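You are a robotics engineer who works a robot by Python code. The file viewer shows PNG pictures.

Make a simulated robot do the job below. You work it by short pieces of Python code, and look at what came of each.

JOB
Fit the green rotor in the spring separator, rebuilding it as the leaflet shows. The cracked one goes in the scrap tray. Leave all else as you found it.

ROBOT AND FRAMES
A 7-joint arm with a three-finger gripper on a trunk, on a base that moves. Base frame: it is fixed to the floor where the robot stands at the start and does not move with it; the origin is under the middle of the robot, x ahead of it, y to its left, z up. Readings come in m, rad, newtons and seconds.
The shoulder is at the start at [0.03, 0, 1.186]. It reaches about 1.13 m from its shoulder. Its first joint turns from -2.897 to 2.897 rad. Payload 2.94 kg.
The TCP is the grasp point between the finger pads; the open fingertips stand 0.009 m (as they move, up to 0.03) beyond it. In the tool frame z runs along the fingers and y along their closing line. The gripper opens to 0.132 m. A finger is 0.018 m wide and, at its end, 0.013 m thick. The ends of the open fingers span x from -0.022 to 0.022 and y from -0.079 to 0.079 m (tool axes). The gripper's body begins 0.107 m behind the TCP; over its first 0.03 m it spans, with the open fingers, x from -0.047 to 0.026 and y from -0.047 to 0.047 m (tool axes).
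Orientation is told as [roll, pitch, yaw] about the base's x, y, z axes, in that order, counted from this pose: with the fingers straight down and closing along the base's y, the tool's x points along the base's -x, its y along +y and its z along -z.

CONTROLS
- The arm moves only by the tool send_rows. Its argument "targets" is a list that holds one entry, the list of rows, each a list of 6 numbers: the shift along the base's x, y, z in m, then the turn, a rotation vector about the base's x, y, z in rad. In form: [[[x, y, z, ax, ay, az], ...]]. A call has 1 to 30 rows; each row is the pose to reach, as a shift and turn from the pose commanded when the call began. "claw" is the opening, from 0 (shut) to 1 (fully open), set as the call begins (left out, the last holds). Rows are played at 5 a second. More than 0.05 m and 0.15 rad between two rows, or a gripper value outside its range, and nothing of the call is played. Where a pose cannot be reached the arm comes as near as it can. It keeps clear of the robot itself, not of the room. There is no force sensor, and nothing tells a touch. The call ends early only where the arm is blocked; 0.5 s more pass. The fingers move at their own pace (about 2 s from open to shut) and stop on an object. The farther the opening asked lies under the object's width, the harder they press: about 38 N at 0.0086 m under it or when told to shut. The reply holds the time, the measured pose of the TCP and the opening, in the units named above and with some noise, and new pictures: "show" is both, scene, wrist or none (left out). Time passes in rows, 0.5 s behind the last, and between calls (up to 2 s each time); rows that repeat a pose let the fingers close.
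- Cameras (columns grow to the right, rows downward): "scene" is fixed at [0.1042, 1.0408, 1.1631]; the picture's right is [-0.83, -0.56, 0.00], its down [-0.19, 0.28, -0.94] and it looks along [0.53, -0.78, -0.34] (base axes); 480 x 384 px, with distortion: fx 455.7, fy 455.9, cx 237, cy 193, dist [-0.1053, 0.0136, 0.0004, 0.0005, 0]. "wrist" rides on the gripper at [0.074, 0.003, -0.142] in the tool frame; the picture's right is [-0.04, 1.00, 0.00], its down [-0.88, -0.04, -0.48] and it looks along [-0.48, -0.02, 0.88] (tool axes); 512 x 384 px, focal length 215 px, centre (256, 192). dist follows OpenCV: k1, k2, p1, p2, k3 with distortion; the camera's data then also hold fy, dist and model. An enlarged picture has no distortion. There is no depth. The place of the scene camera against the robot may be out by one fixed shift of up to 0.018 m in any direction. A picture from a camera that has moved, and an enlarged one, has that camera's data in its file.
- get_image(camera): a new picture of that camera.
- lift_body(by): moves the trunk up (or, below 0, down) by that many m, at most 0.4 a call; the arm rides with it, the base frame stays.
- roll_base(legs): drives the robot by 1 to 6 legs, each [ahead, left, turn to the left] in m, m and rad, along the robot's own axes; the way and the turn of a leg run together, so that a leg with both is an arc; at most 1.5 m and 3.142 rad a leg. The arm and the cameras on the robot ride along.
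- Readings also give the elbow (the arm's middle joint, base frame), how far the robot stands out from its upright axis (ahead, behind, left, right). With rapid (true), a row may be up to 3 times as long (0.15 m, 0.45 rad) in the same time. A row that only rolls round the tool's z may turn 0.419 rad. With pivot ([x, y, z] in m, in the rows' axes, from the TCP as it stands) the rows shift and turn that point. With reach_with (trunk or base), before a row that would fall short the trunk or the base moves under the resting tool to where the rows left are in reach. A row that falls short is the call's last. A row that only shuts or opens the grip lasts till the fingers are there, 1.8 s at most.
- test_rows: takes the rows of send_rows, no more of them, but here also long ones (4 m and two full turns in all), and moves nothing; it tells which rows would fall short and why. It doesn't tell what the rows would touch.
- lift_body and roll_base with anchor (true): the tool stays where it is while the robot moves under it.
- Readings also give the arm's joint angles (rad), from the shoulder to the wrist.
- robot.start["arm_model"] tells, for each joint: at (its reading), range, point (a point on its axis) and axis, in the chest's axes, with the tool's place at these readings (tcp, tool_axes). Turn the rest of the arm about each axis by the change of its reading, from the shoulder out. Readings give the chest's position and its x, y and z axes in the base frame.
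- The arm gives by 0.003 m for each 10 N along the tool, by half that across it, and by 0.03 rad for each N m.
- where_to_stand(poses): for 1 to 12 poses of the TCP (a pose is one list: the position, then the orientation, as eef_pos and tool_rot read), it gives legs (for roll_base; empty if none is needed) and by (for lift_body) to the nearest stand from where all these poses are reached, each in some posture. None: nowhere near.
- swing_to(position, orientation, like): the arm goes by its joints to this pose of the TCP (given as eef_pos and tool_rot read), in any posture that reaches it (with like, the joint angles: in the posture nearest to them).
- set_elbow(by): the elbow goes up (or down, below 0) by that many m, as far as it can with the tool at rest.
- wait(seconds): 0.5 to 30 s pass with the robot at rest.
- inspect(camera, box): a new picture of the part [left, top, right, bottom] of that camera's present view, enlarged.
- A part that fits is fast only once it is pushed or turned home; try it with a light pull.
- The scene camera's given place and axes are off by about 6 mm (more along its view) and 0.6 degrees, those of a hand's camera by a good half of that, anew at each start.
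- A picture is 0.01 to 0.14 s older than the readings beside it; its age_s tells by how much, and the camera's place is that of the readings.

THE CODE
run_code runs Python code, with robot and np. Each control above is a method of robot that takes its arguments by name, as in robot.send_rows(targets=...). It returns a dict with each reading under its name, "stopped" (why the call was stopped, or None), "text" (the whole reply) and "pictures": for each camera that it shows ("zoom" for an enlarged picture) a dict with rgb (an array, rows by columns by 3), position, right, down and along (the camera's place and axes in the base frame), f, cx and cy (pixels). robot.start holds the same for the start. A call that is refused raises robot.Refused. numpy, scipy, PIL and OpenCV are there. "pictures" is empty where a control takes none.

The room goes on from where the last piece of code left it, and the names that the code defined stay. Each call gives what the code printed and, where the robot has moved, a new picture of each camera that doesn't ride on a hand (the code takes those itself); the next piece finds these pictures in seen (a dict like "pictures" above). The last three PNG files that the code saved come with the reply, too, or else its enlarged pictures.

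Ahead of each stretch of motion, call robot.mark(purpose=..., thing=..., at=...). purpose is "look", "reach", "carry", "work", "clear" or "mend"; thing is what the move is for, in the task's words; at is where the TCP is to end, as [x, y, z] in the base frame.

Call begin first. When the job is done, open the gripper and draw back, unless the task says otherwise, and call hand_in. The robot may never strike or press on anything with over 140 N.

Request:
begin()

```text
The code runs in /workdir/runs/start0.
clock: 0.0
eef_pos: [0.4833, 0.1071, 1.0162]
tool_rot: [-0.001, 0.002, 0.0]
opening: 0.132
joint angles: [-0.229, 0.07, 0.471, 1.913, 0.0, 0.684, 0.229]
elbow: [0.1933, 0.0372, 1.5797]
trunk travel left (down, up): [-0.25, 0.29]
robot x, y, heading: [-0.0, 0.0017, -0.0]
stands out: [0.544, 0.27, 0.285, 0.27]
chest position: [0.0044, 0.0021, 1.185]
chest axes: [[1.0, 0.0, -0.0037], [0.0, 1.0, -0.0017], [0.0037, 0.0017, 1.0]]
at 0 s; pictures: scene
```

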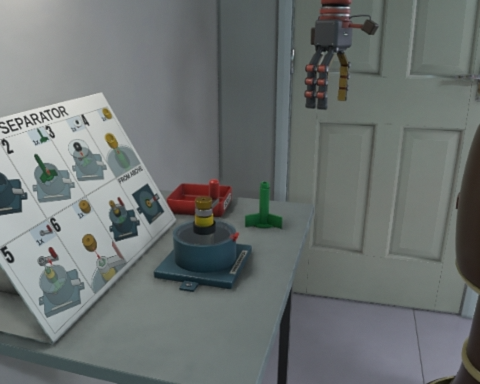

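```python
from PIL import Image
import json
print({k:v for k,v in robot.start.items() if k not in ('pictures',)})
def save(p,name,scale=1):
    im=Image.fromarray(p['rgb'])
    if scale!=1: im=im.resize((int(im.width*scale),int(im.height*scale)),Image.LANCZOS)
    im.save(name)
w=robot.get_image(camera='wrist')
print(w.keys(), w['pictures'].keys())
pw=w['pictures']['wrist']
print({k:v for k,v in pw.items() if k!='rgb'})
save(pw,'w0.png',2)
z=robot.inspect(camera='scene',box=[0,85,180,345])
print({k:v for k,v in z['pictures']['zoom'].items() if k!='rgb'}, z['pictures']['zoom']['rgb'].shape)
save(z['pictures']['zoom'],'z1.png',2)
z=robot.inspect(camera='scene',box=[145,165,295,300])
save(z['pictures']['zoom'],'z2.png',2)
```

```text
{'stopped': None, 'text': 'clock: 0.0\neef_pos: [0.4833, 0.1071, 1.0162]\ntool_rot: [-0.001, 0.002, 0.0]\nopening: 0.132\njoint angles: [-0.229, 0.07, 0.471, 1.913, 0.0, 0.684, 0.229]\nelbow: [0.1933, 0.0372, 1.5797]\ntrunk travel left (down, up): [-0.25, 0.29]\nrobot x, y, heading: [-0.0, 0.0017, -0.0]\nstands out: [0.544, 0.27, 0.285, 0.27]\nchest position: [0.0044, 0.0021, 1.185]\nchest axes: [[1.0, 0.0, -0.0037], [0.0, 1.0, -0.0017], [0.0037, 0.0017, 1.0]]', 'clock': 0.0, 'eef_pos': [0.4833, 0.1071, 1.0162], 'tool_rot': [-0.001, 0.002, 0.0], 'opening': 0.132, 'joint angles': [-0.229, 0.07, 0.471, 1.913, 0.0, 0.684, 0.229], 'elbow': [0.1933, 0.0372, 1.5797], 'trunk travel left (down, up)': [-0.25, 0.29], 'robot x, y, heading': [-0.0, 0.0017, -0.0], 'stands out': [0.544, 0.27, 0.285, 0.27], 'chest position': [0.0044, 0.0021, 1.185], 'chest axes': [[1.0, 0.0, -0.0037], [0.0, 1.0, -0.0017], [0.0037, 0.0017, 1.0]], 'arm_model': {'at': [-0.22899, 0.07051, 0.47072, 1.91306, 0.0, 0.68452, 0.22899], 'range': [[-2.86234, 2.86234], [-1.46608, 2.05949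], [-0.45379, 1.65806], [0.03491, 2.56563], [-2.86234, 2.86234], [-2.00713, 2.00713], [-3.00197, 3.00197]], 'point': [[0.0263, -0.0017, -0.1768], [0.0256, -0.002, 0.0012], [0.0401, 0.0012, 0.2243], [0.1864, 0.0351, 0.3951], [0.2996, 0.0616, 0.3198], [0.4738, 0.1024, 0.1036], [0.4742, 0.1026, 0.0336]], 'axis': [[0.0037, 0.0017, -1.0], [-0.2271, 0.9739, 0.0008], [-0.2271, 0.9739, 0.0008], [-0.2271, 0.9739, 0.0008], [0.6207, 0.1454, -0.7705], [-0.227, 0.9739, 0.0008], [0.0064, 0.0024, -1.0]], 'slides': [False, False, False, False, False, False, False], 'tcp': [0.4755, 0.103, -0.1644], 'tool_axes': [[-1.0, 0.0, -0.0064], [0.0, 1.0, 0.0024], [0.0064, 0.0024, -1.0]]}}
dict_keys(['stopped', 'text', 'taken', 'pictures']) dict_keys(['wrist'])
{'position': array([0.4091, 0.1101, 1.1582]), 'right': array([ 4.410e-02,  9.991e-01, -6.000e-04]), 'down': array([ 0.8794, -0.0386,  0.4745]), 'along': array([ 0.4741, -0.0214, -0.8802]), 'f': 214.6, 'cx': 256.0, 'cy': 192.0, 'age_s': 0.022}
{'position': array([0.1042, 1.0408, 1.1631]), 'right': array([-0.826 , -0.5637,  0.    ]), 'down': array([-0.1943,  0.2847, -0.9387]), 'along': array([ 0.5291, -0.7754, -0.3447]), 'f': 646.7, 'cx': 365.6, 'cy': 159.0, 'age_s': 0.108} (384, 480, 3)
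at 0 s; pictures: w0.png, z1.png, z2.png
```

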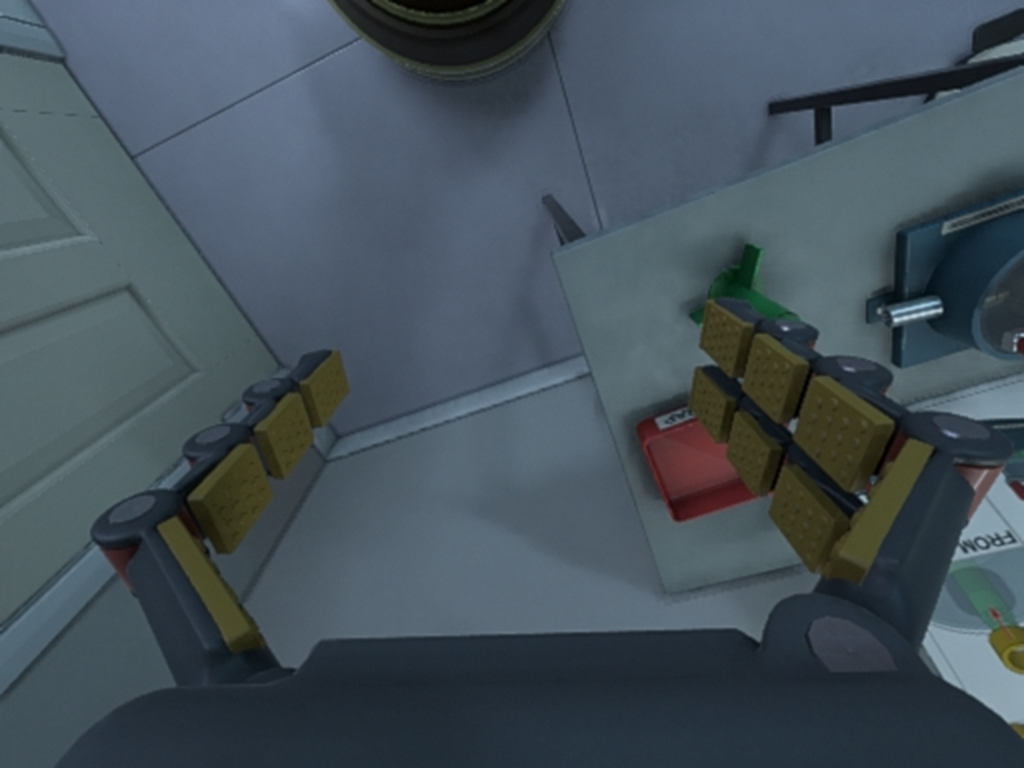

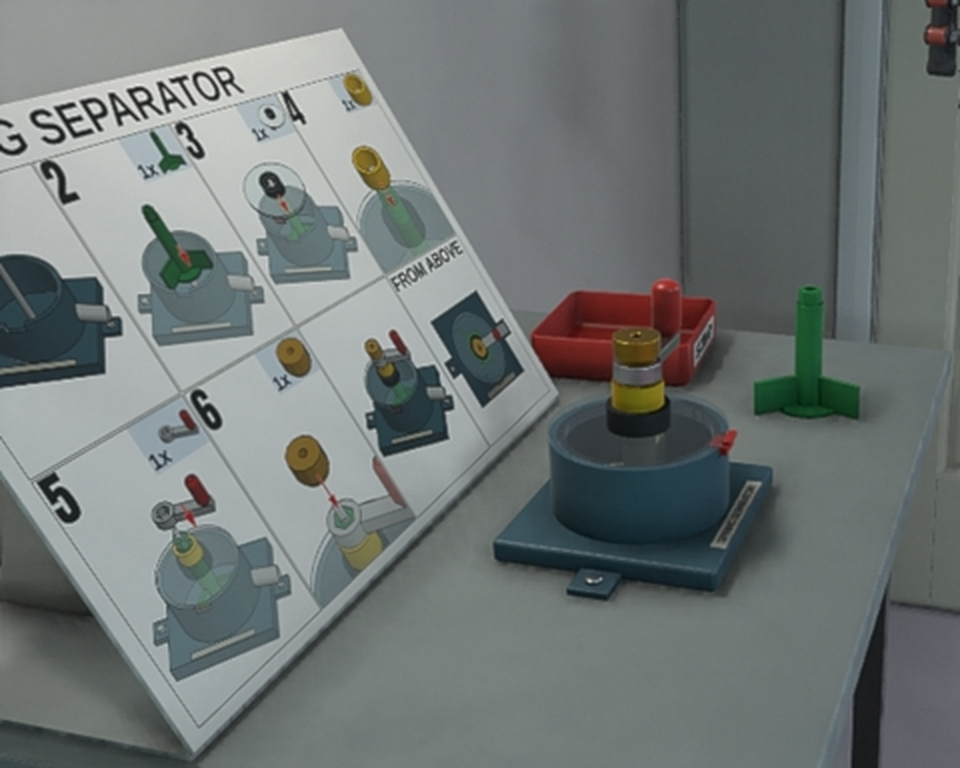

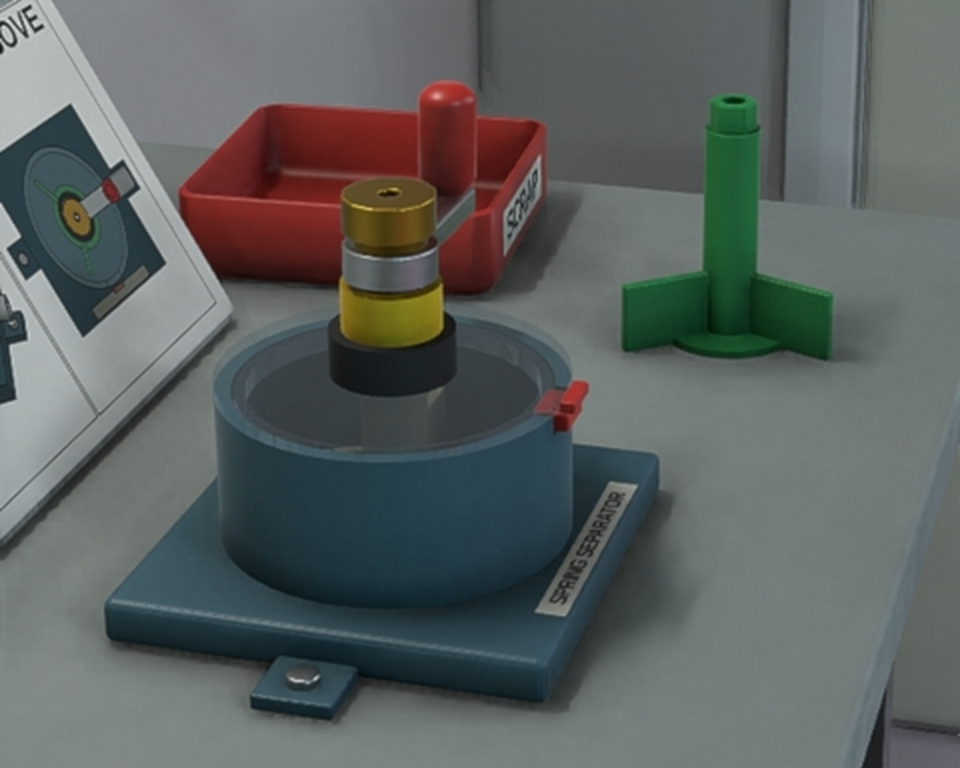

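```python
def zoom(box,name,cam='scene',scale=2):
    z=robot.inspect(camera=cam,box=box)['pictures']['zoom']
    save(z,name,scale); return z
zoom([0,125,80,225],'z1.png')
zoom([60,100,140,190],'z2.png')
zoom([20,210,120,320],'z3.png')
```

```text
at 0 s; pictures: z1.png, z2.png, z3.png
```

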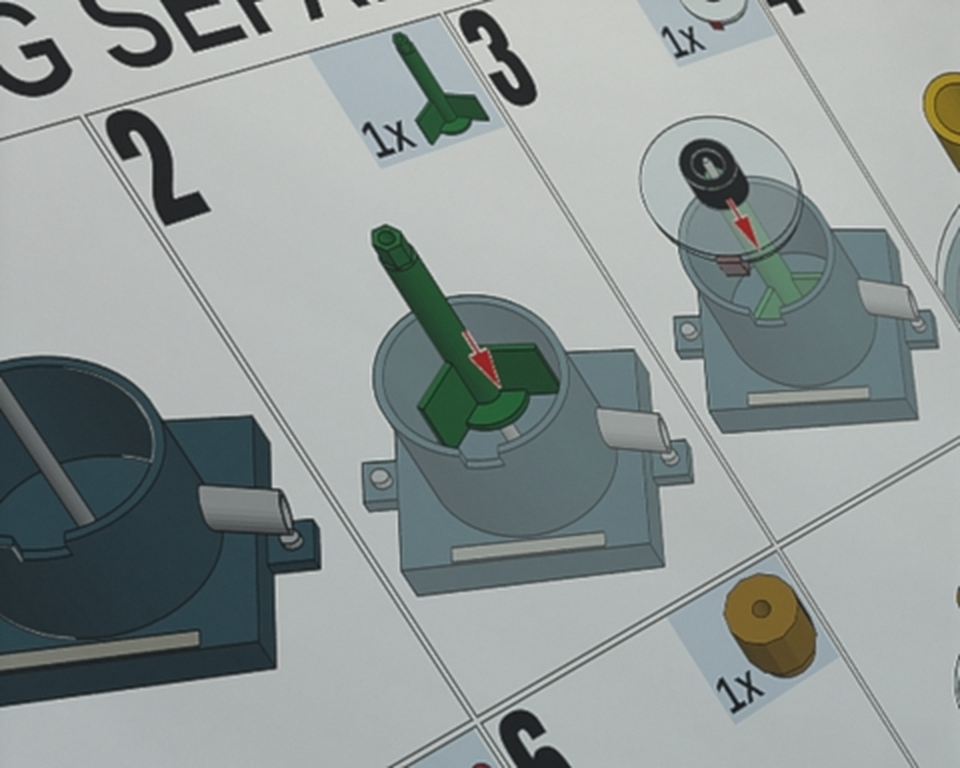

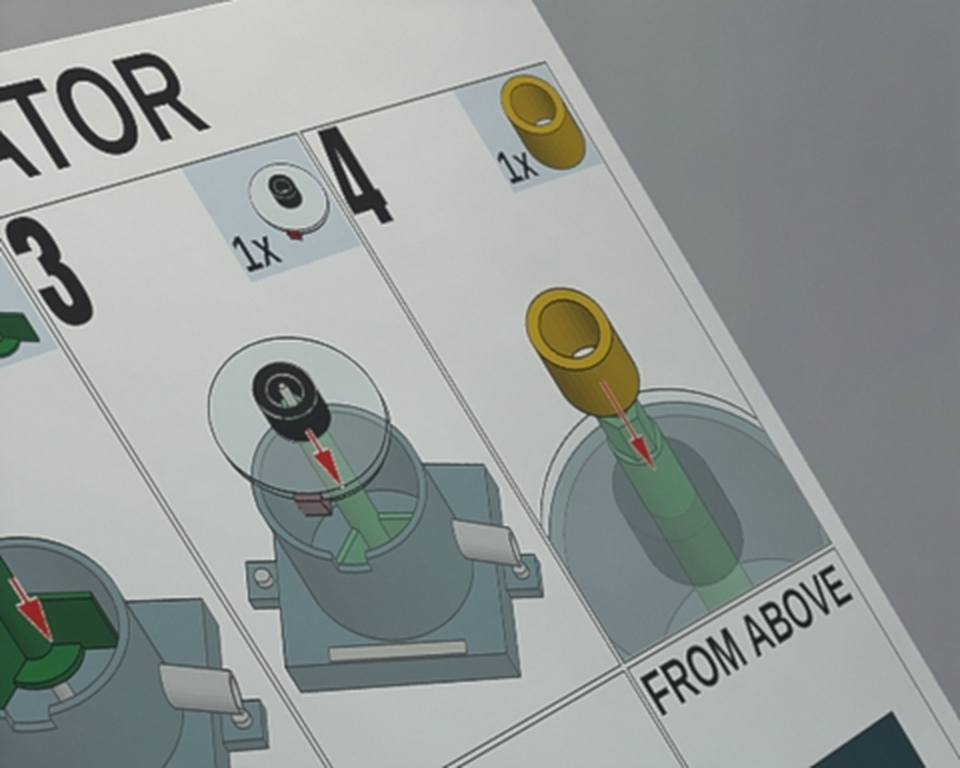

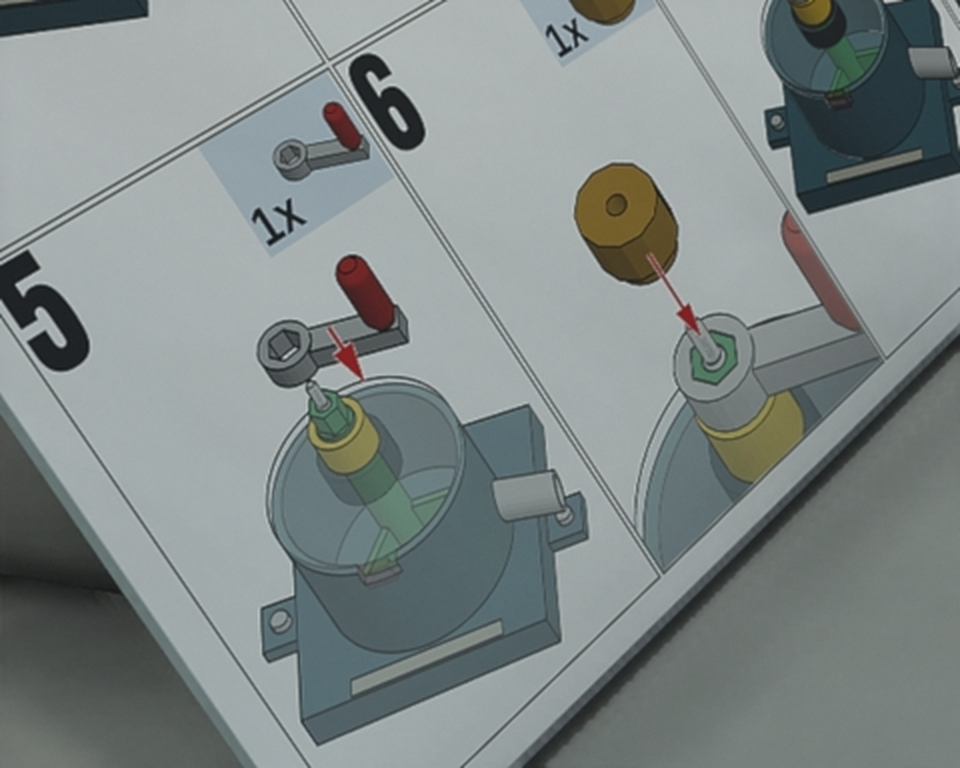

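```python
zoom([100,170,180,245],'z1.png')
zoom([170,175,250,255],'z2.png')
zoom([225,172,305,236],'z3.png')
```

```text
at 0 s; pictures: z1.png, z2.png, z3.png
```

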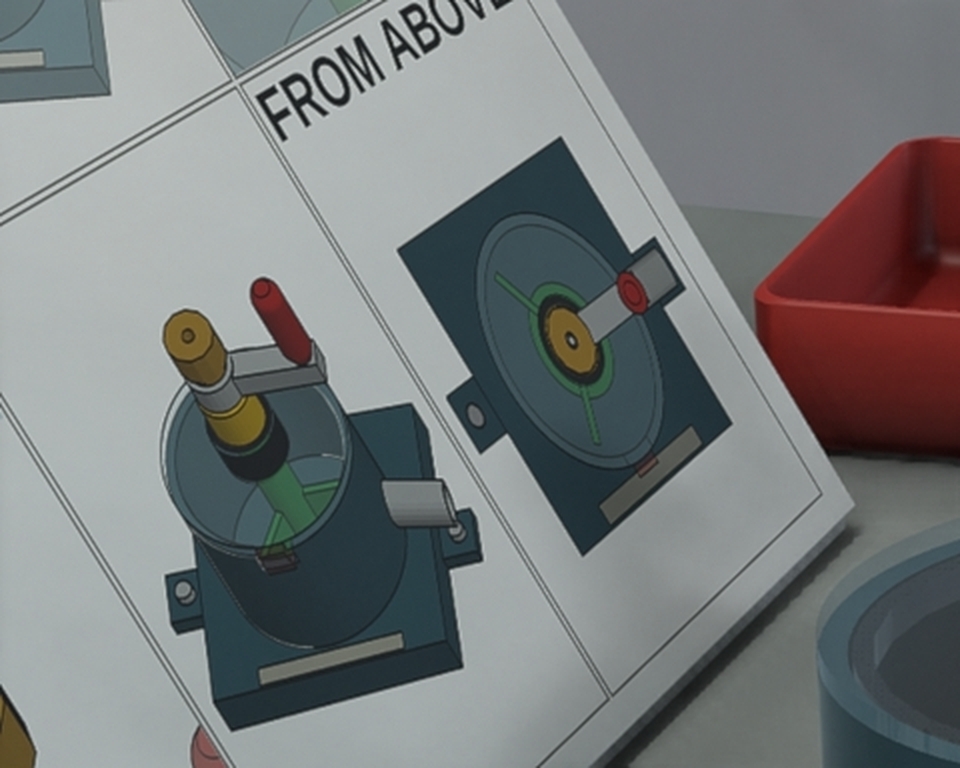

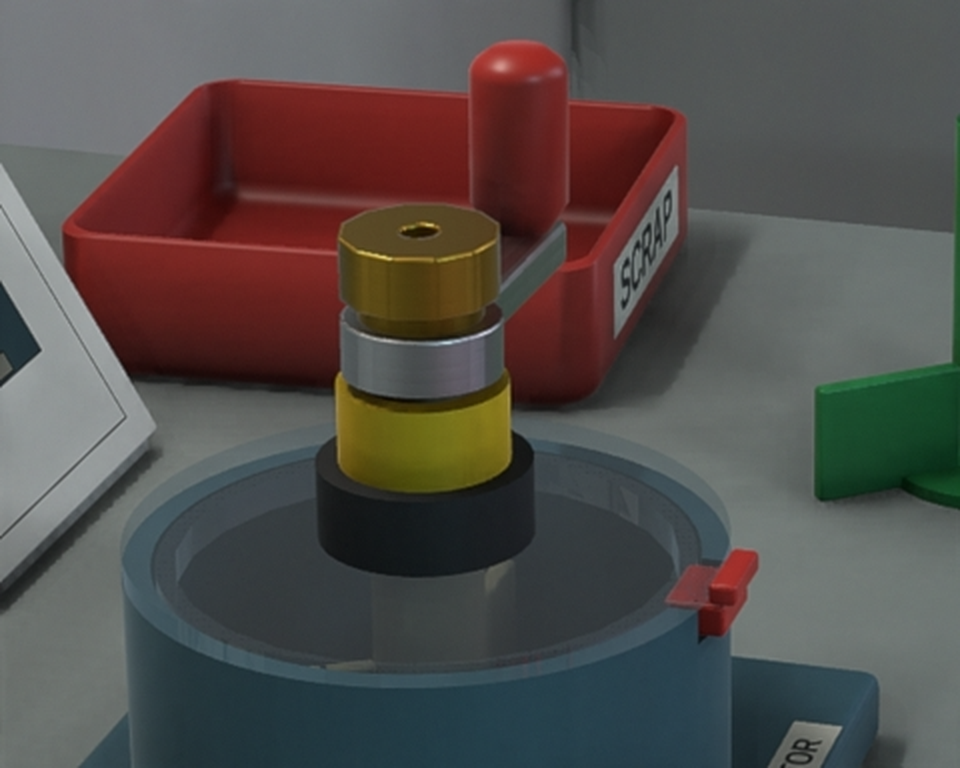

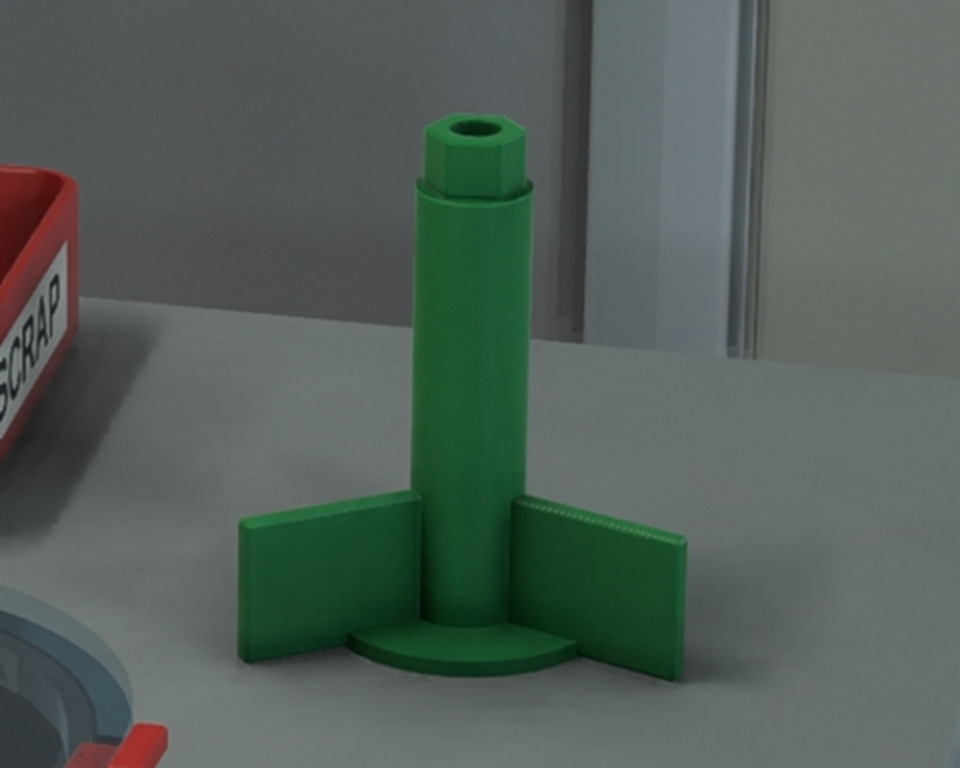

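```python
Z={}
Z['w_a']=zoom([400,70,512,200],'z1.png','wrist')
Z['w_b']=zoom([265,100,425,270],'z2.png','wrist')
Z['s_a']=zoom([230,170,330,250],'z3.png')
for k in Z: print(k,{a:b for a,b in Z[k].items() if a!='rgb'},Z[k]['rgb'].shape)
```

```text
w_a {'position': array([0.4091, 0.1101, 1.1582]), 'right': array([ 4.410e-02,  9.991e-01, -6.000e-04]), 'down': array([ 0.8794, -0.0386,  0.4745]), 'along': array([ 0.4741, -0.0214, -0.8802]), 'f': 634.0, 'cx': -244.2, 'cy': 360.4, 'age_s': 0.022} (384, 512, 3)
w_b {'position': array([0.4091, 0.1101, 1.1582]), 'right': array([ 4.410e-02,  9.991e-01, -6.000e-04]), 'down': array([ 0.8794, -0.0386,  0.4745]), 'along': array([ 0.4741, -0.0214, -0.8802]), 'f': 484.8, 'cx': 55.0, 'cy': 207.8, 'age_s': 0.022} (384, 512, 3)
s_a {'position': array([0.1042, 1.0408, 1.1631]), 'right': array([-0.826 , -0.5637,  0.    ]), 'down': array([-0.1943,  0.2847, -0.9387]), 'along': array([ 0.5291, -0.7754, -0.3447]), 'f': 2174.7, 'cx': 33.5, 'cy': 110.3, 'age_s': 0.108} (384, 480, 3)
at 0 s; pictures: z1.png, z2.png, z3.png
```

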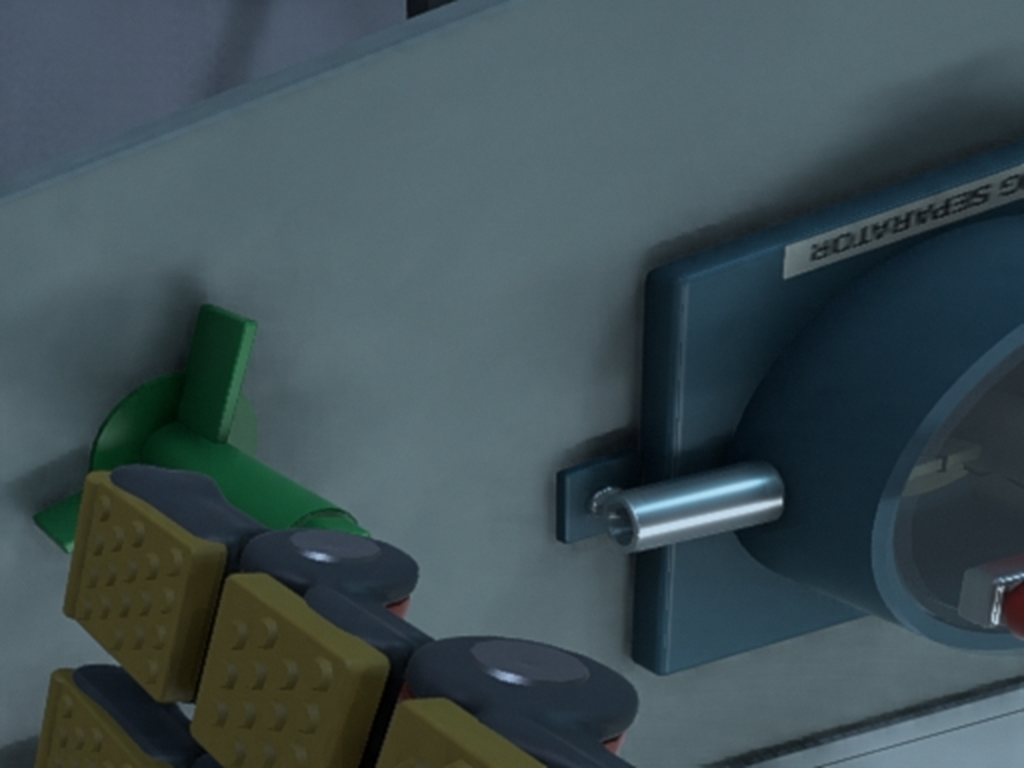

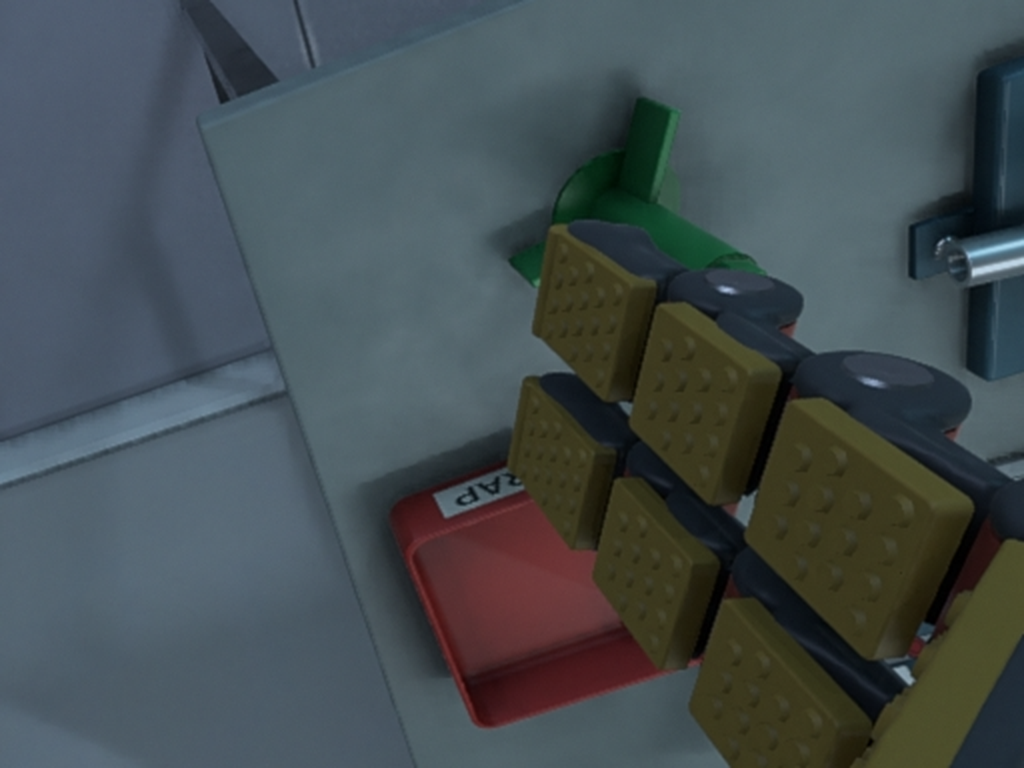

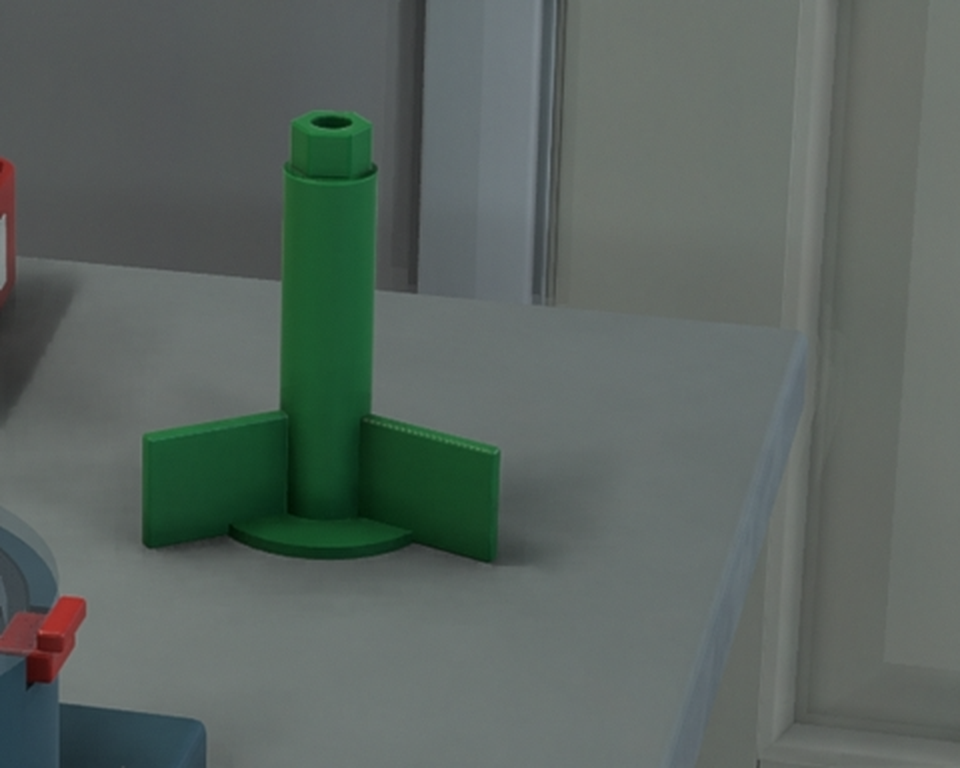

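```python
def ray(p,u,v,s=2):
    u=(u+0.5)/s-0.5; v=(v+0.5)/s-0.5
    d=np.array(p['along'])+np.array(p['right'])*(u-p['cx'])/p['f']+np.array(p['down'])*(v-p['cy'])/p['f']
    return np.array(p['position']),d/np.linalg.norm(d)
def tri(*rays):
    A=np.zeros((3,3));b=np.zeros(3)
    for o,d in rays:
        M=np.eye(3)-np.outer(d,d);A+=M;b+=M@o
    x=np.linalg.solve(A,b)
    return x,[float(np.linalg.norm(np.cross(x-o,d))) for o,d in rays]
def onz(r,z):
    o,d=r; return o+d*(z-o[2])/d[2]
def proj(p,X,s=2):
    d=np.array(X)-np.array(p['position'])
    a=d@np.array(p['along'])
    u=p['cx']+p['f']*(d@np.array(p['right']))/a; v=p['cy']+p['f']*(d@np.array(p['down']))/a
    return np.array([(u+0.5)*s-0.5,(v+0.5)*s-0.5])
np.set_printoptions(precision=4,suppress=True)
print('table',tri(ray(Z['w_b'],203,123),ray(Z['s_a'],803,334)))
print('blade top',tri(ray(Z['w_a'],250,321),ray(Z['s_a'],497,450)))
print('blade bot',tri(ray(Z['w_a'],209,306),ray(Z['s_a'],494,560)))
print('plate',tri(ray(Z['w_a'],685,280),ray(Z['s_a'],203,722)))
Z['s_b']=zoom([170,175,250,255],'z1.png')
Z['s_c']=zoom([145,200,270,300],'z2.png')
```

```text
table (array([0.4952, 0.1444, 0.7792]), [0.007659194446054071, 0.007659194446053875])
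blade top (array([0.4906, 0.3078, 0.8078]), [0.006158134551432347, 0.0061581345514322])
blade bot (array([0.4906, 0.3082, 0.7835]), [0.0056242615904671545, 0.005624261590467179])
plate (array([0.4859, 0.4293, 0.7976]), [0.0050419410877797005, 0.005041941087779739])
at 0 s; pictures: z1.png, z2.png
```

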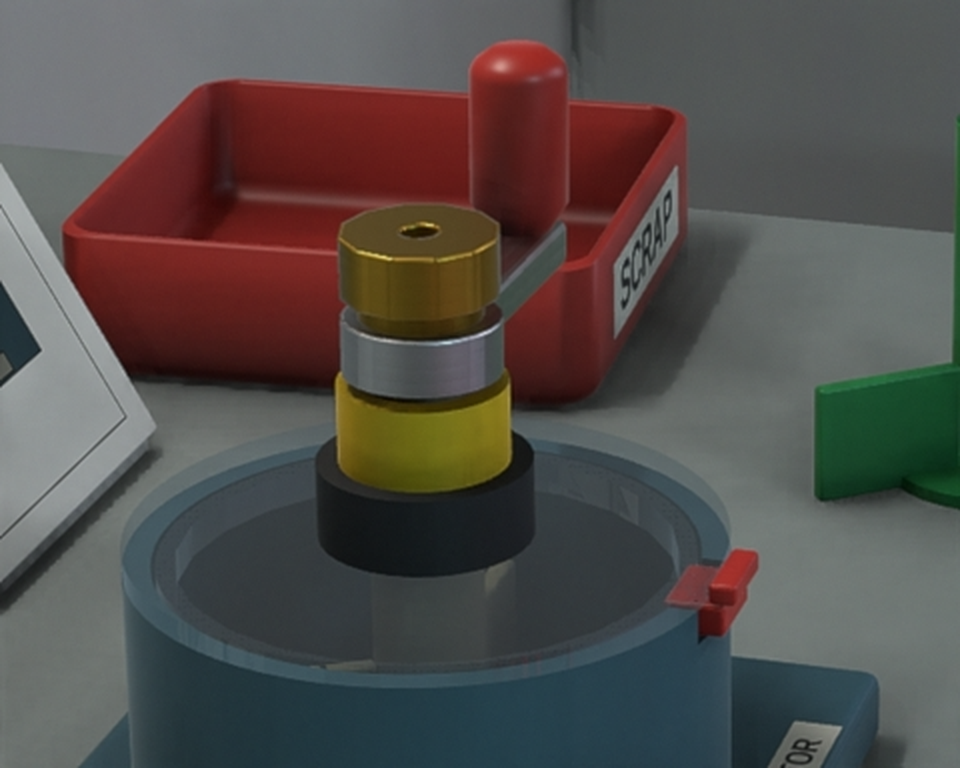

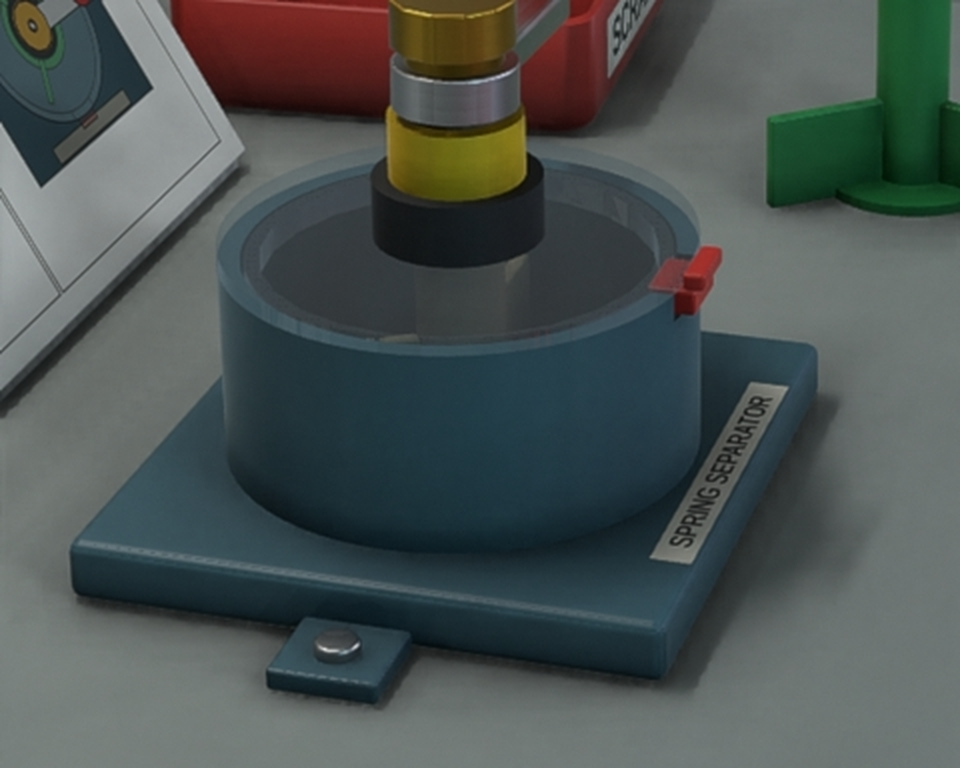

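```python
zt=0.780
for n,uv in dict(a=(73,595),b=(665,679),tab1=(267,692),tab2=(377,702),leaf=(244,166)).items(): print(n,onz(ray(Z['s_c'],*uv),zt))
def height_at(p,uv,xy):
    o,d=ray(p,*uv); t=((np.array(xy)-o[:2])@d[:2])/(d[:2]@d[:2]); return o+t*d
b=onz(ray(Z['s_c'],665,679),zt); print(height_at(Z['s_c'],(665,625),b[:2]))
zp=height_at(Z['s_c'],(665,625),b[:2])[2]
C=[onz(ray(Z['s_c'],*uv),zp) for uv in [(72,543),(665,625),(817,346)]]
print(C, np.linalg.norm(C[0]-C[1]),np.linalg.norm(C[1]-C[2]))
cen=(C[0]+C[2])/2; print('centre',cen, np.degrees(np.arctan2(*(C[0]-C[1])[1::-1])),np.degrees(np.arctan2(*(C[2]-C[1])[1::-1])))
for n,uv in dict(captop=(420,231),lid=(426,548),hub=(426,465)).items(): print(n,height_at(Z['s_b'],uv,cen[:2]))
d=np.linalg.norm(cen+[0,0,.09]-Z['s_b']['position']); da=(cen+[0,0,.09]-Z['s_b']['position'])@Z['s_b']['along']
mm=da/Z['s_b']['f']/2*1000; print('mm/px',mm)
print('cap',(501-339)*mm,'crank',(504-341)*mm,'sleeve',(512-336)*mm,'hub',(535-316)*mm,'bowl',(733-122)*mm,'knob',(570-469)*mm,'hole',(439-400)*mm)
g=onz(ray(Z['s_a'],323,532),zt); print('green',g, height_at(Z['s_a'],(332,122),g[:2]))
mg=(g+[0,0,.05]-Z['s_a']['position'])@Z['s_a']['along']/Z['s_a']['f']/2*1000
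print('shaft',(375-282)*mg,'hex',(372-291)*mg,'hole',(353-311)*mg,'disc',(415-229)*mg)
for n,uv in dict(t1=(590,402),t2=(95,372),t3=(688,232)).items(): print(n,onz(ray(Z['s_b'],*uv),zt))
print('tray from wrist',[onz(ray(Z['w_b'],*uv),zt+0.035) for uv in [(408,545),(478,728),(690,665)]])
print('table corners',onz(ray(Z['s_a'],803,334),zt), onz(ray(pw,668,595),zt), onz(ray(pw,553,256),zt), onz(ray(pw,1020,78),zt))
S0=robot.get_image(camera='scene')['pictures']['scene']; print({k:v for k,v in S0.items() if k!='rgb'})
Z['s_all']=zoom([0,80,380,384],'z1.png')
```

```text
a [0.5785 0.5851 0.78  ]
b [0.4556 0.5411 0.78  ]
tab1 [0.5194 0.5905 0.78  ]
tab2 [0.4986 0.5808 0.78  ]
leaf [0.6992 0.394  0.78  ]
[0.4556 0.5411 0.7926]
[array([0.5779, 0.5848, 0.7926]), array([0.4556, 0.5411, 0.7926]), array([0.4974, 0.4185, 0.7926])] 0.12995953548170047 0.1294813482520369
centre [0.5377 0.5017 0.7926] 19.68874517255978 -71.14303623683409
captop [0.5376 0.5016 0.8994]
lid [0.538  0.5019 0.8404]
hub [0.5377 0.5017 0.8561]
mm/px 0.1705621440973884
cap 27.63106734377692 crank 27.801629487874308 sleeve 30.01893736114036 hub 37.35310955732806 bowl 104.21347004350432 knob 17.226776553836228 hole 6.651923619798148
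green [0.5384 0.3076 0.78  ] [0.5384 0.3076 0.8726]
shaft 19.52383226729664 hex 17.004628103774493 hole 8.817214572327515 disc 39.04766453459328
t1 [0.6363 0.3202 0.78  ]
t2 [0.7391 0.3695 0.78  ]
t3 [0.679 0.221 0.78 ]
tray from wrist [array([0.663 , 0.2277, 0.815 ]), array([0.7739, 0.2727, 0.815 ]), array([0.7376, 0.366 , 0.815 ])]
table corners [0.5032 0.1446 0.78  ] [0.9471 0.2979 0.78  ] [0.4886 0.1413 0.78  ] [0.3776 0.4783 0.78  ]
{'position': array([0.1042, 1.0408, 1.1631]), 'right': array([-0.826 , -0.5637,  0.    ]), 'down': array([-0.1943,  0.2847, -0.9387]), 'along': array([ 0.5291, -0.7754, -0.3447]), 'f': 455.7, 'cx': 237.0, 'cy': 193.0, 'fy': 455.9, 'dist': array([-0.1053,  0.0136,  0.0004,  0.0005,  0.    ]), 'model': 'radial', 'age_s': 0.108}
at 0 s; pictures: z1.png
```

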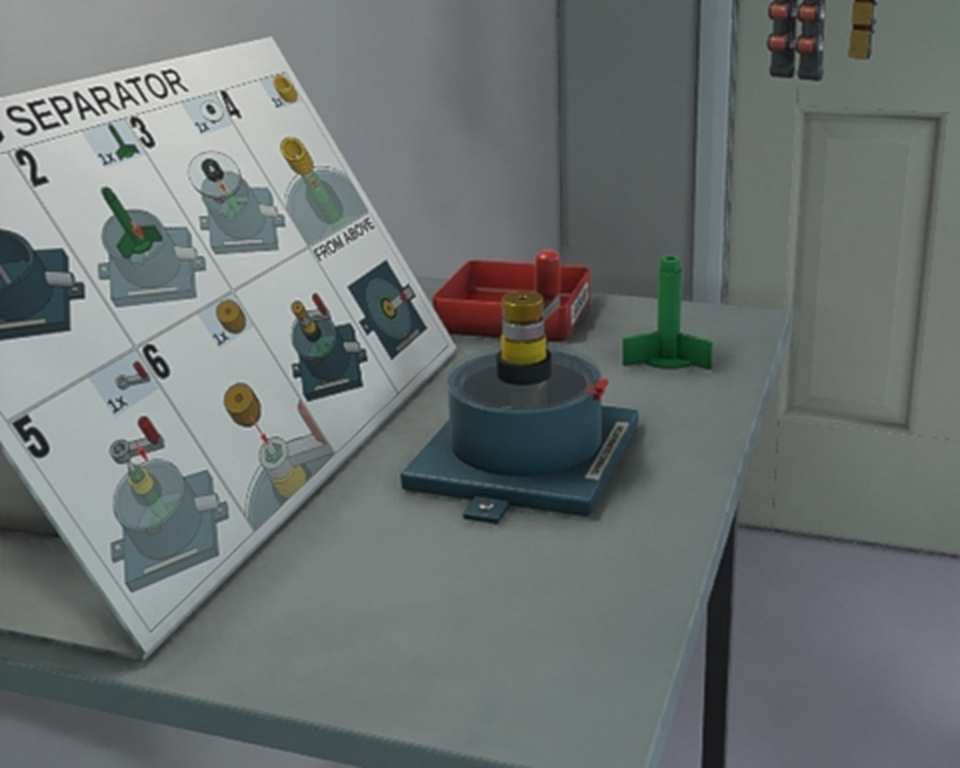

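```python
from scipy.spatial.transform import Rotation as Rot
Z['g']=zoom([280,15,390,115],'z1.png')
print('tcp proj',proj(Z['g'],robot.start['eef_pos']), proj(Z['g'],np.array(robot.start['eef_pos'])+[0,0.066,-0.009]),proj(Z['g'],np.array(robot.start['eef_pos'])+[0,-0.066,-0.009]))
print('knob', [height_at(Z['s_b'],(519,42),cen[:2]+r*np.array([np.cos(a),np.sin(a)])) for r in (0.05,) for a in np.radians([-71,-75,-80])])
for n,uv in dict(leaf_near=(145,657),leaf_far=(455,350),edge1=(648,760),edge2=(130,672),edge3=(600,762)).items(): print(n,onz(ray(Z['s_all'],*uv),zt))
p0=np.array(robot.start['eef_pos'])
for tgt in ([0.53,0.5,0.93],[0.53,0.5,0.86],[0.46,0.66,0.81],[0.69,0.29,0.88],[0.53,0.31,0.87]):
    r=robot.test_rows(targets=[[list(np.array(tgt)-p0)+[0,0,np.radians(-70)]]])
    print(tgt,r['text'])
```

```text
tcp proj [475.2318 651.4359] [379.2254 713.6581] [557.3    654.2804]
knob [array([0.5526, 0.4534, 0.917 ]), array([0.5519, 0.4544, 0.9174]), array([0.5508, 0.4558, 0.918 ])]
leaf_near [0.5709 0.7841 0.78  ]
leaf_far [0.705  0.3892 0.78  ]
edge1 [0.3144 0.6963 0.78  ]
edge2 [0.5669 0.7955 0.78  ]
edge3 [0.3321 0.7099 0.78  ]
[0.53, 0.5, 0.93] every row is in reach
[0.53, 0.5, 0.86] every row is in reach
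[0.46, 0.66, 0.81] every row is in reach
[0.69, 0.29, 0.88] every row is in reach
[0.53, 0.31, 0.87] every row is in reach
at 0 s; pictures: scene, z1.png
```

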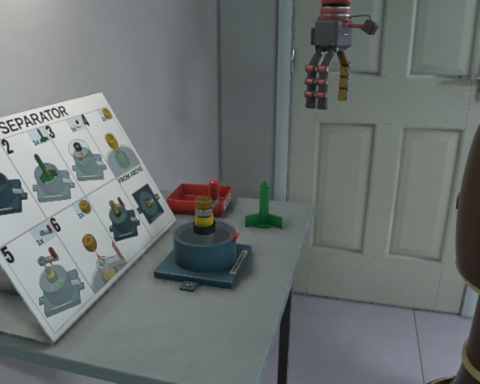

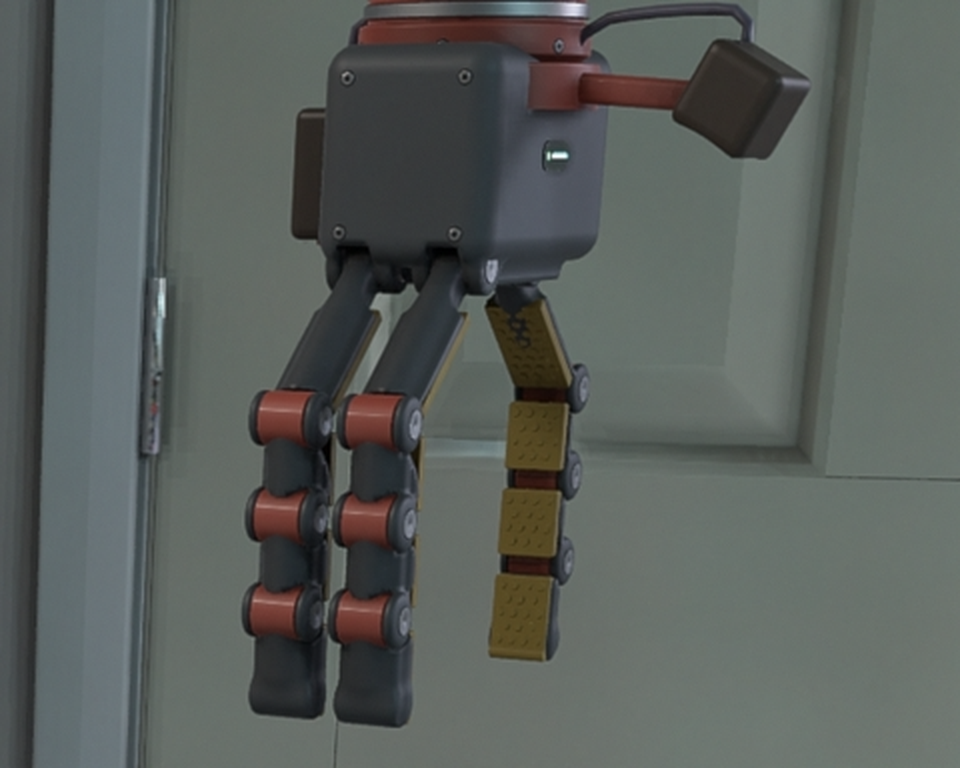

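```python
from scipy.interpolate import CubicSpline
cmd={'p':np.array([0.4833,0.1071,1.0162]),'R':Rot.identity()}
LOG=[]
def RZ(deg): return Rot.from_euler('z',deg,degrees=True)
def rep(r):
    print('t',r['clock'],'cmd',cmd['p'],'meas',np.array(r['eef_pos']),'err mm',(np.array(r['eef_pos'])-cmd['p'])*1000,'rot deg',np.degrees(r['tool_rot']).round(2),'open',r['opening'],'stopped',r['stopped'])
def send(P,Rs,claw=None,show='none',**kw):
    rows=[list(map(float,np.r_[p-cmd['p'],(R*cmd['R'].inv()).as_rotvec()])) for p,R in zip(P,Rs)]
    a=dict(targets=[rows],**kw)
    if show!='none': a['show']=show
    if claw is not None: a['claw']=float(np.clip(claw/0.132,0,1))
    r=robot.send_rows(**a)
    cmd['p']=np.array(P[-1]);cmd['R']=Rs[-1]
    LOG.append((cmd['p'].copy(),cmd['R'],r)); rep(r)
    if r['stopped']: print(r['text'])
    return r
def plan(wps,R=None,step=0.035,rstep=0.11,blend=0.02,nmin=2,rot_span=(0,1)):
    pts=[cmd['p']]+[np.array(w,float) for w in wps]
    dense=[pts[0]]
    for i in range(1,len(pts)-1):
        a,b,c=pts[i-1],pts[i],pts[i+1]
        l1=np.linalg.norm(b-a);l2=np.linalg.norm(c-b)
        k1=min(blend,l1*(0.9 if i==1 else 0.5));k2=min(blend,l2*(0.9 if i==len(pts)-2 else 0.5))
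        s=b+(a-b)/l1*k1;e=b+(c-b)/l2*k2
        for t in np.linspace(0,1,12): dense.append((1-t)**2*s+2*t*(1-t)*b+t*t*e)
    dense.append(pts[-1]);dense=np.array(dense)
    L=np.r_[0,np.cumsum(np.linalg.norm(np.diff(dense,axis=0),axis=1))]
    R=cmd['R'] if R is None else R
    rv=(R*cmd['R'].inv()).as_rotvec(); ang=np.linalg.norm(rv)
    n=int(max(nmin,np.ceil(L[-1]/step*1.3),np.ceil(ang/(rot_span[1]-rot_span[0])/rstep*1.3)))
    n=min(n,30)
    t=np.arange(1,n+1)/n
    ss=0.4*t+0.6*(3*t**2-2*t**3)
    if L[-1]<1e-9: P=[pts[-1]]*n
    else: P=[np.array([np.interp(s*L[-1],L,dense[:,k]) for k in range(3)]) for s in ss]
    Rs=[Rot.from_rotvec(rv*np.clip((s-rot_span[0])/(rot_span[1]-rot_span[0]),0,1))*cmd['R'] for s in ss]
    return P,Rs
def go(wps,R=None,claw=None,**kw):
    P,Rs=plan(wps,R,**kw); return send(P,Rs,claw)
def grip(w,n=1):
    return send([cmd['p']]*n,[cmd['R']]*n,claw=w)
YAW=-70.5
U=np.array([np.cos(np.radians(19.5)),np.sin(np.radians(19.5)),0]);V=np.array([-U[1],U[0],0]);EZ=np.array([0,0,1.])
robot.mark(purpose='reach',thing='brass cap',at=[0.53,0.496,0.97])
r=go([[0.53,0.496,0.97]],RZ(YAW),claw=0.05)
print(r['joint angles'],r['elbow'],r['chest position'])
W1=robot.get_image(camera='wrist')['pictures']['wrist']; save(W1,'w.png',2)
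Z['s1']=zoom([150,120,270,240],'z1.png')
```

```text
t 3.6 cmd [0.53  0.496 0.97 ] meas [0.5298 0.4935 0.9696] err mm [-0.2 -2.5 -0.4] rot deg [  0.11   0.06 -70.36] open 0.0504 stopped None
[-0.78, 0.637, 0.325, 1.258, -0.002, 0.913, 2.011] [0.2715, 0.2409, 1.4609] [0.0063, 0.0057, 1.1855]
at 4 s; pictures: scene, w.png, z1.png
```

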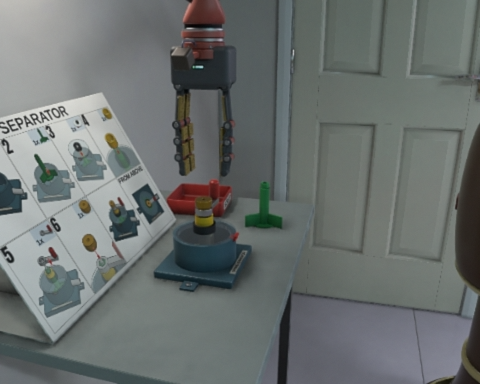

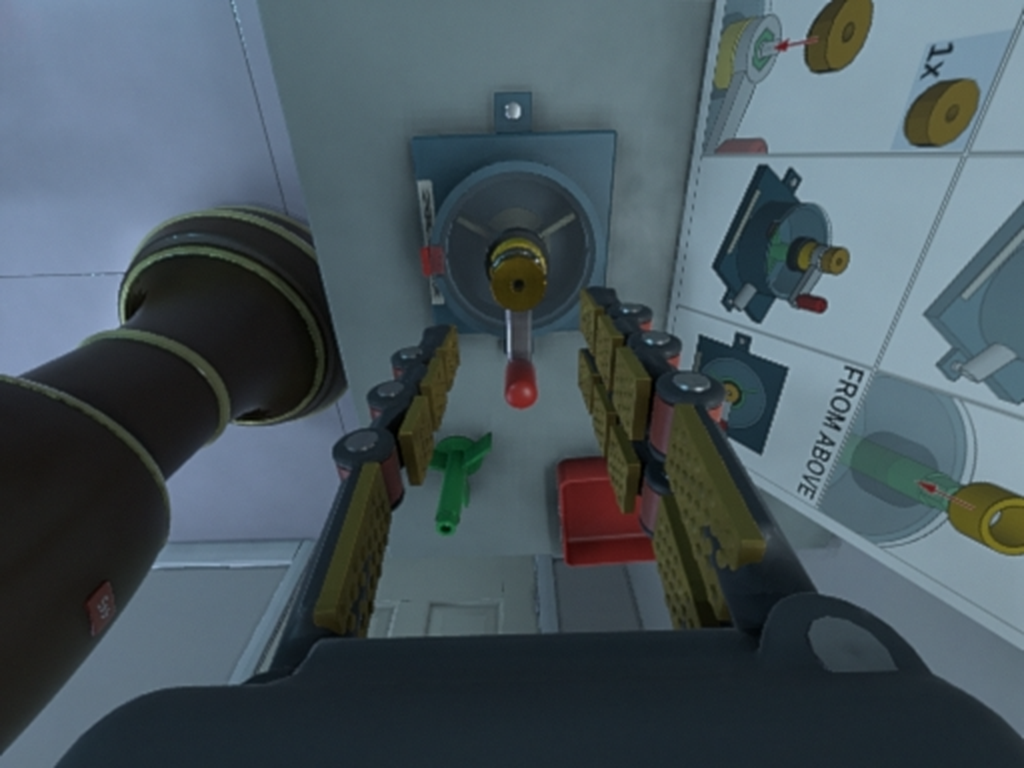

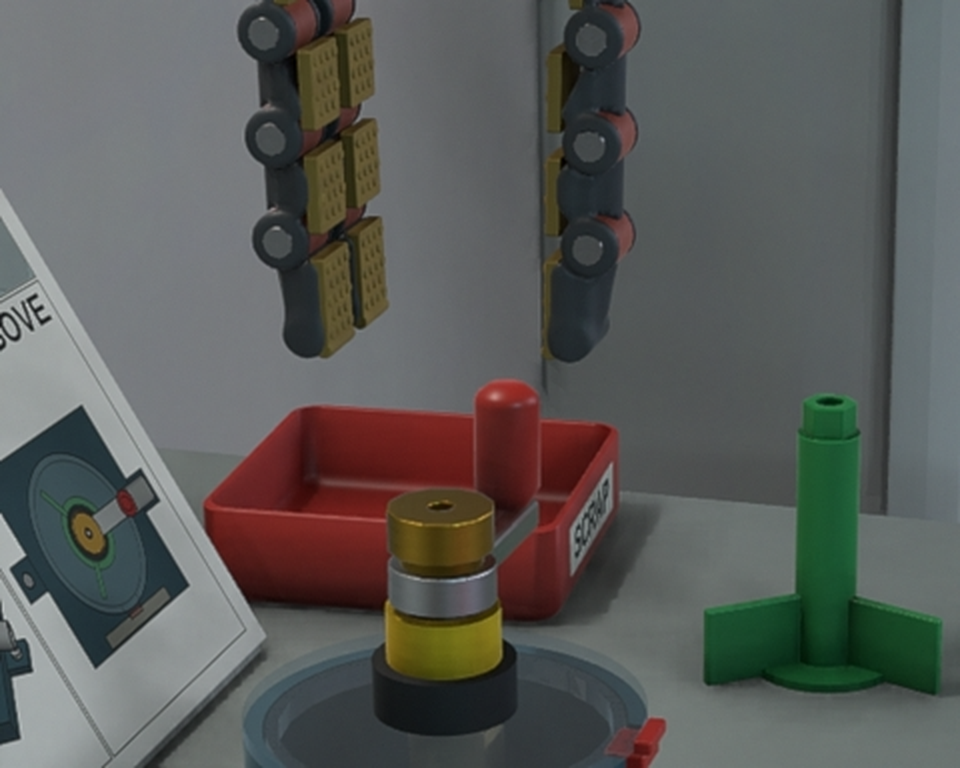

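```python
Z['w1']=zoom([205,115,315,215],'z1.png','wrist')
Z['w1p']=zoom([190,40,330,180],'z2.png','wrist')
Z['w1g']=zoom([190,205,275,275],'z3.png','wrist')
print({k:v for k,v in Z['w1'].items() if k!='rgb'})
print(robot.get_image(camera='wrist')['text'])
```

```text
{'position': array([0.5061, 0.5642, 1.1126]), 'right': array([0.9561, 0.293 , 0.0028]), 'down': array([ 0.2563, -0.8411,  0.4764]), 'along': array([ 0.1419, -0.4548, -0.8792]), 'f': 824.2, 'cx': 240.6, 'cy': 295.7, 'age_s': 0.032}
taken
at 4 s; pictures: z1.png, z2.png, z3.png
```

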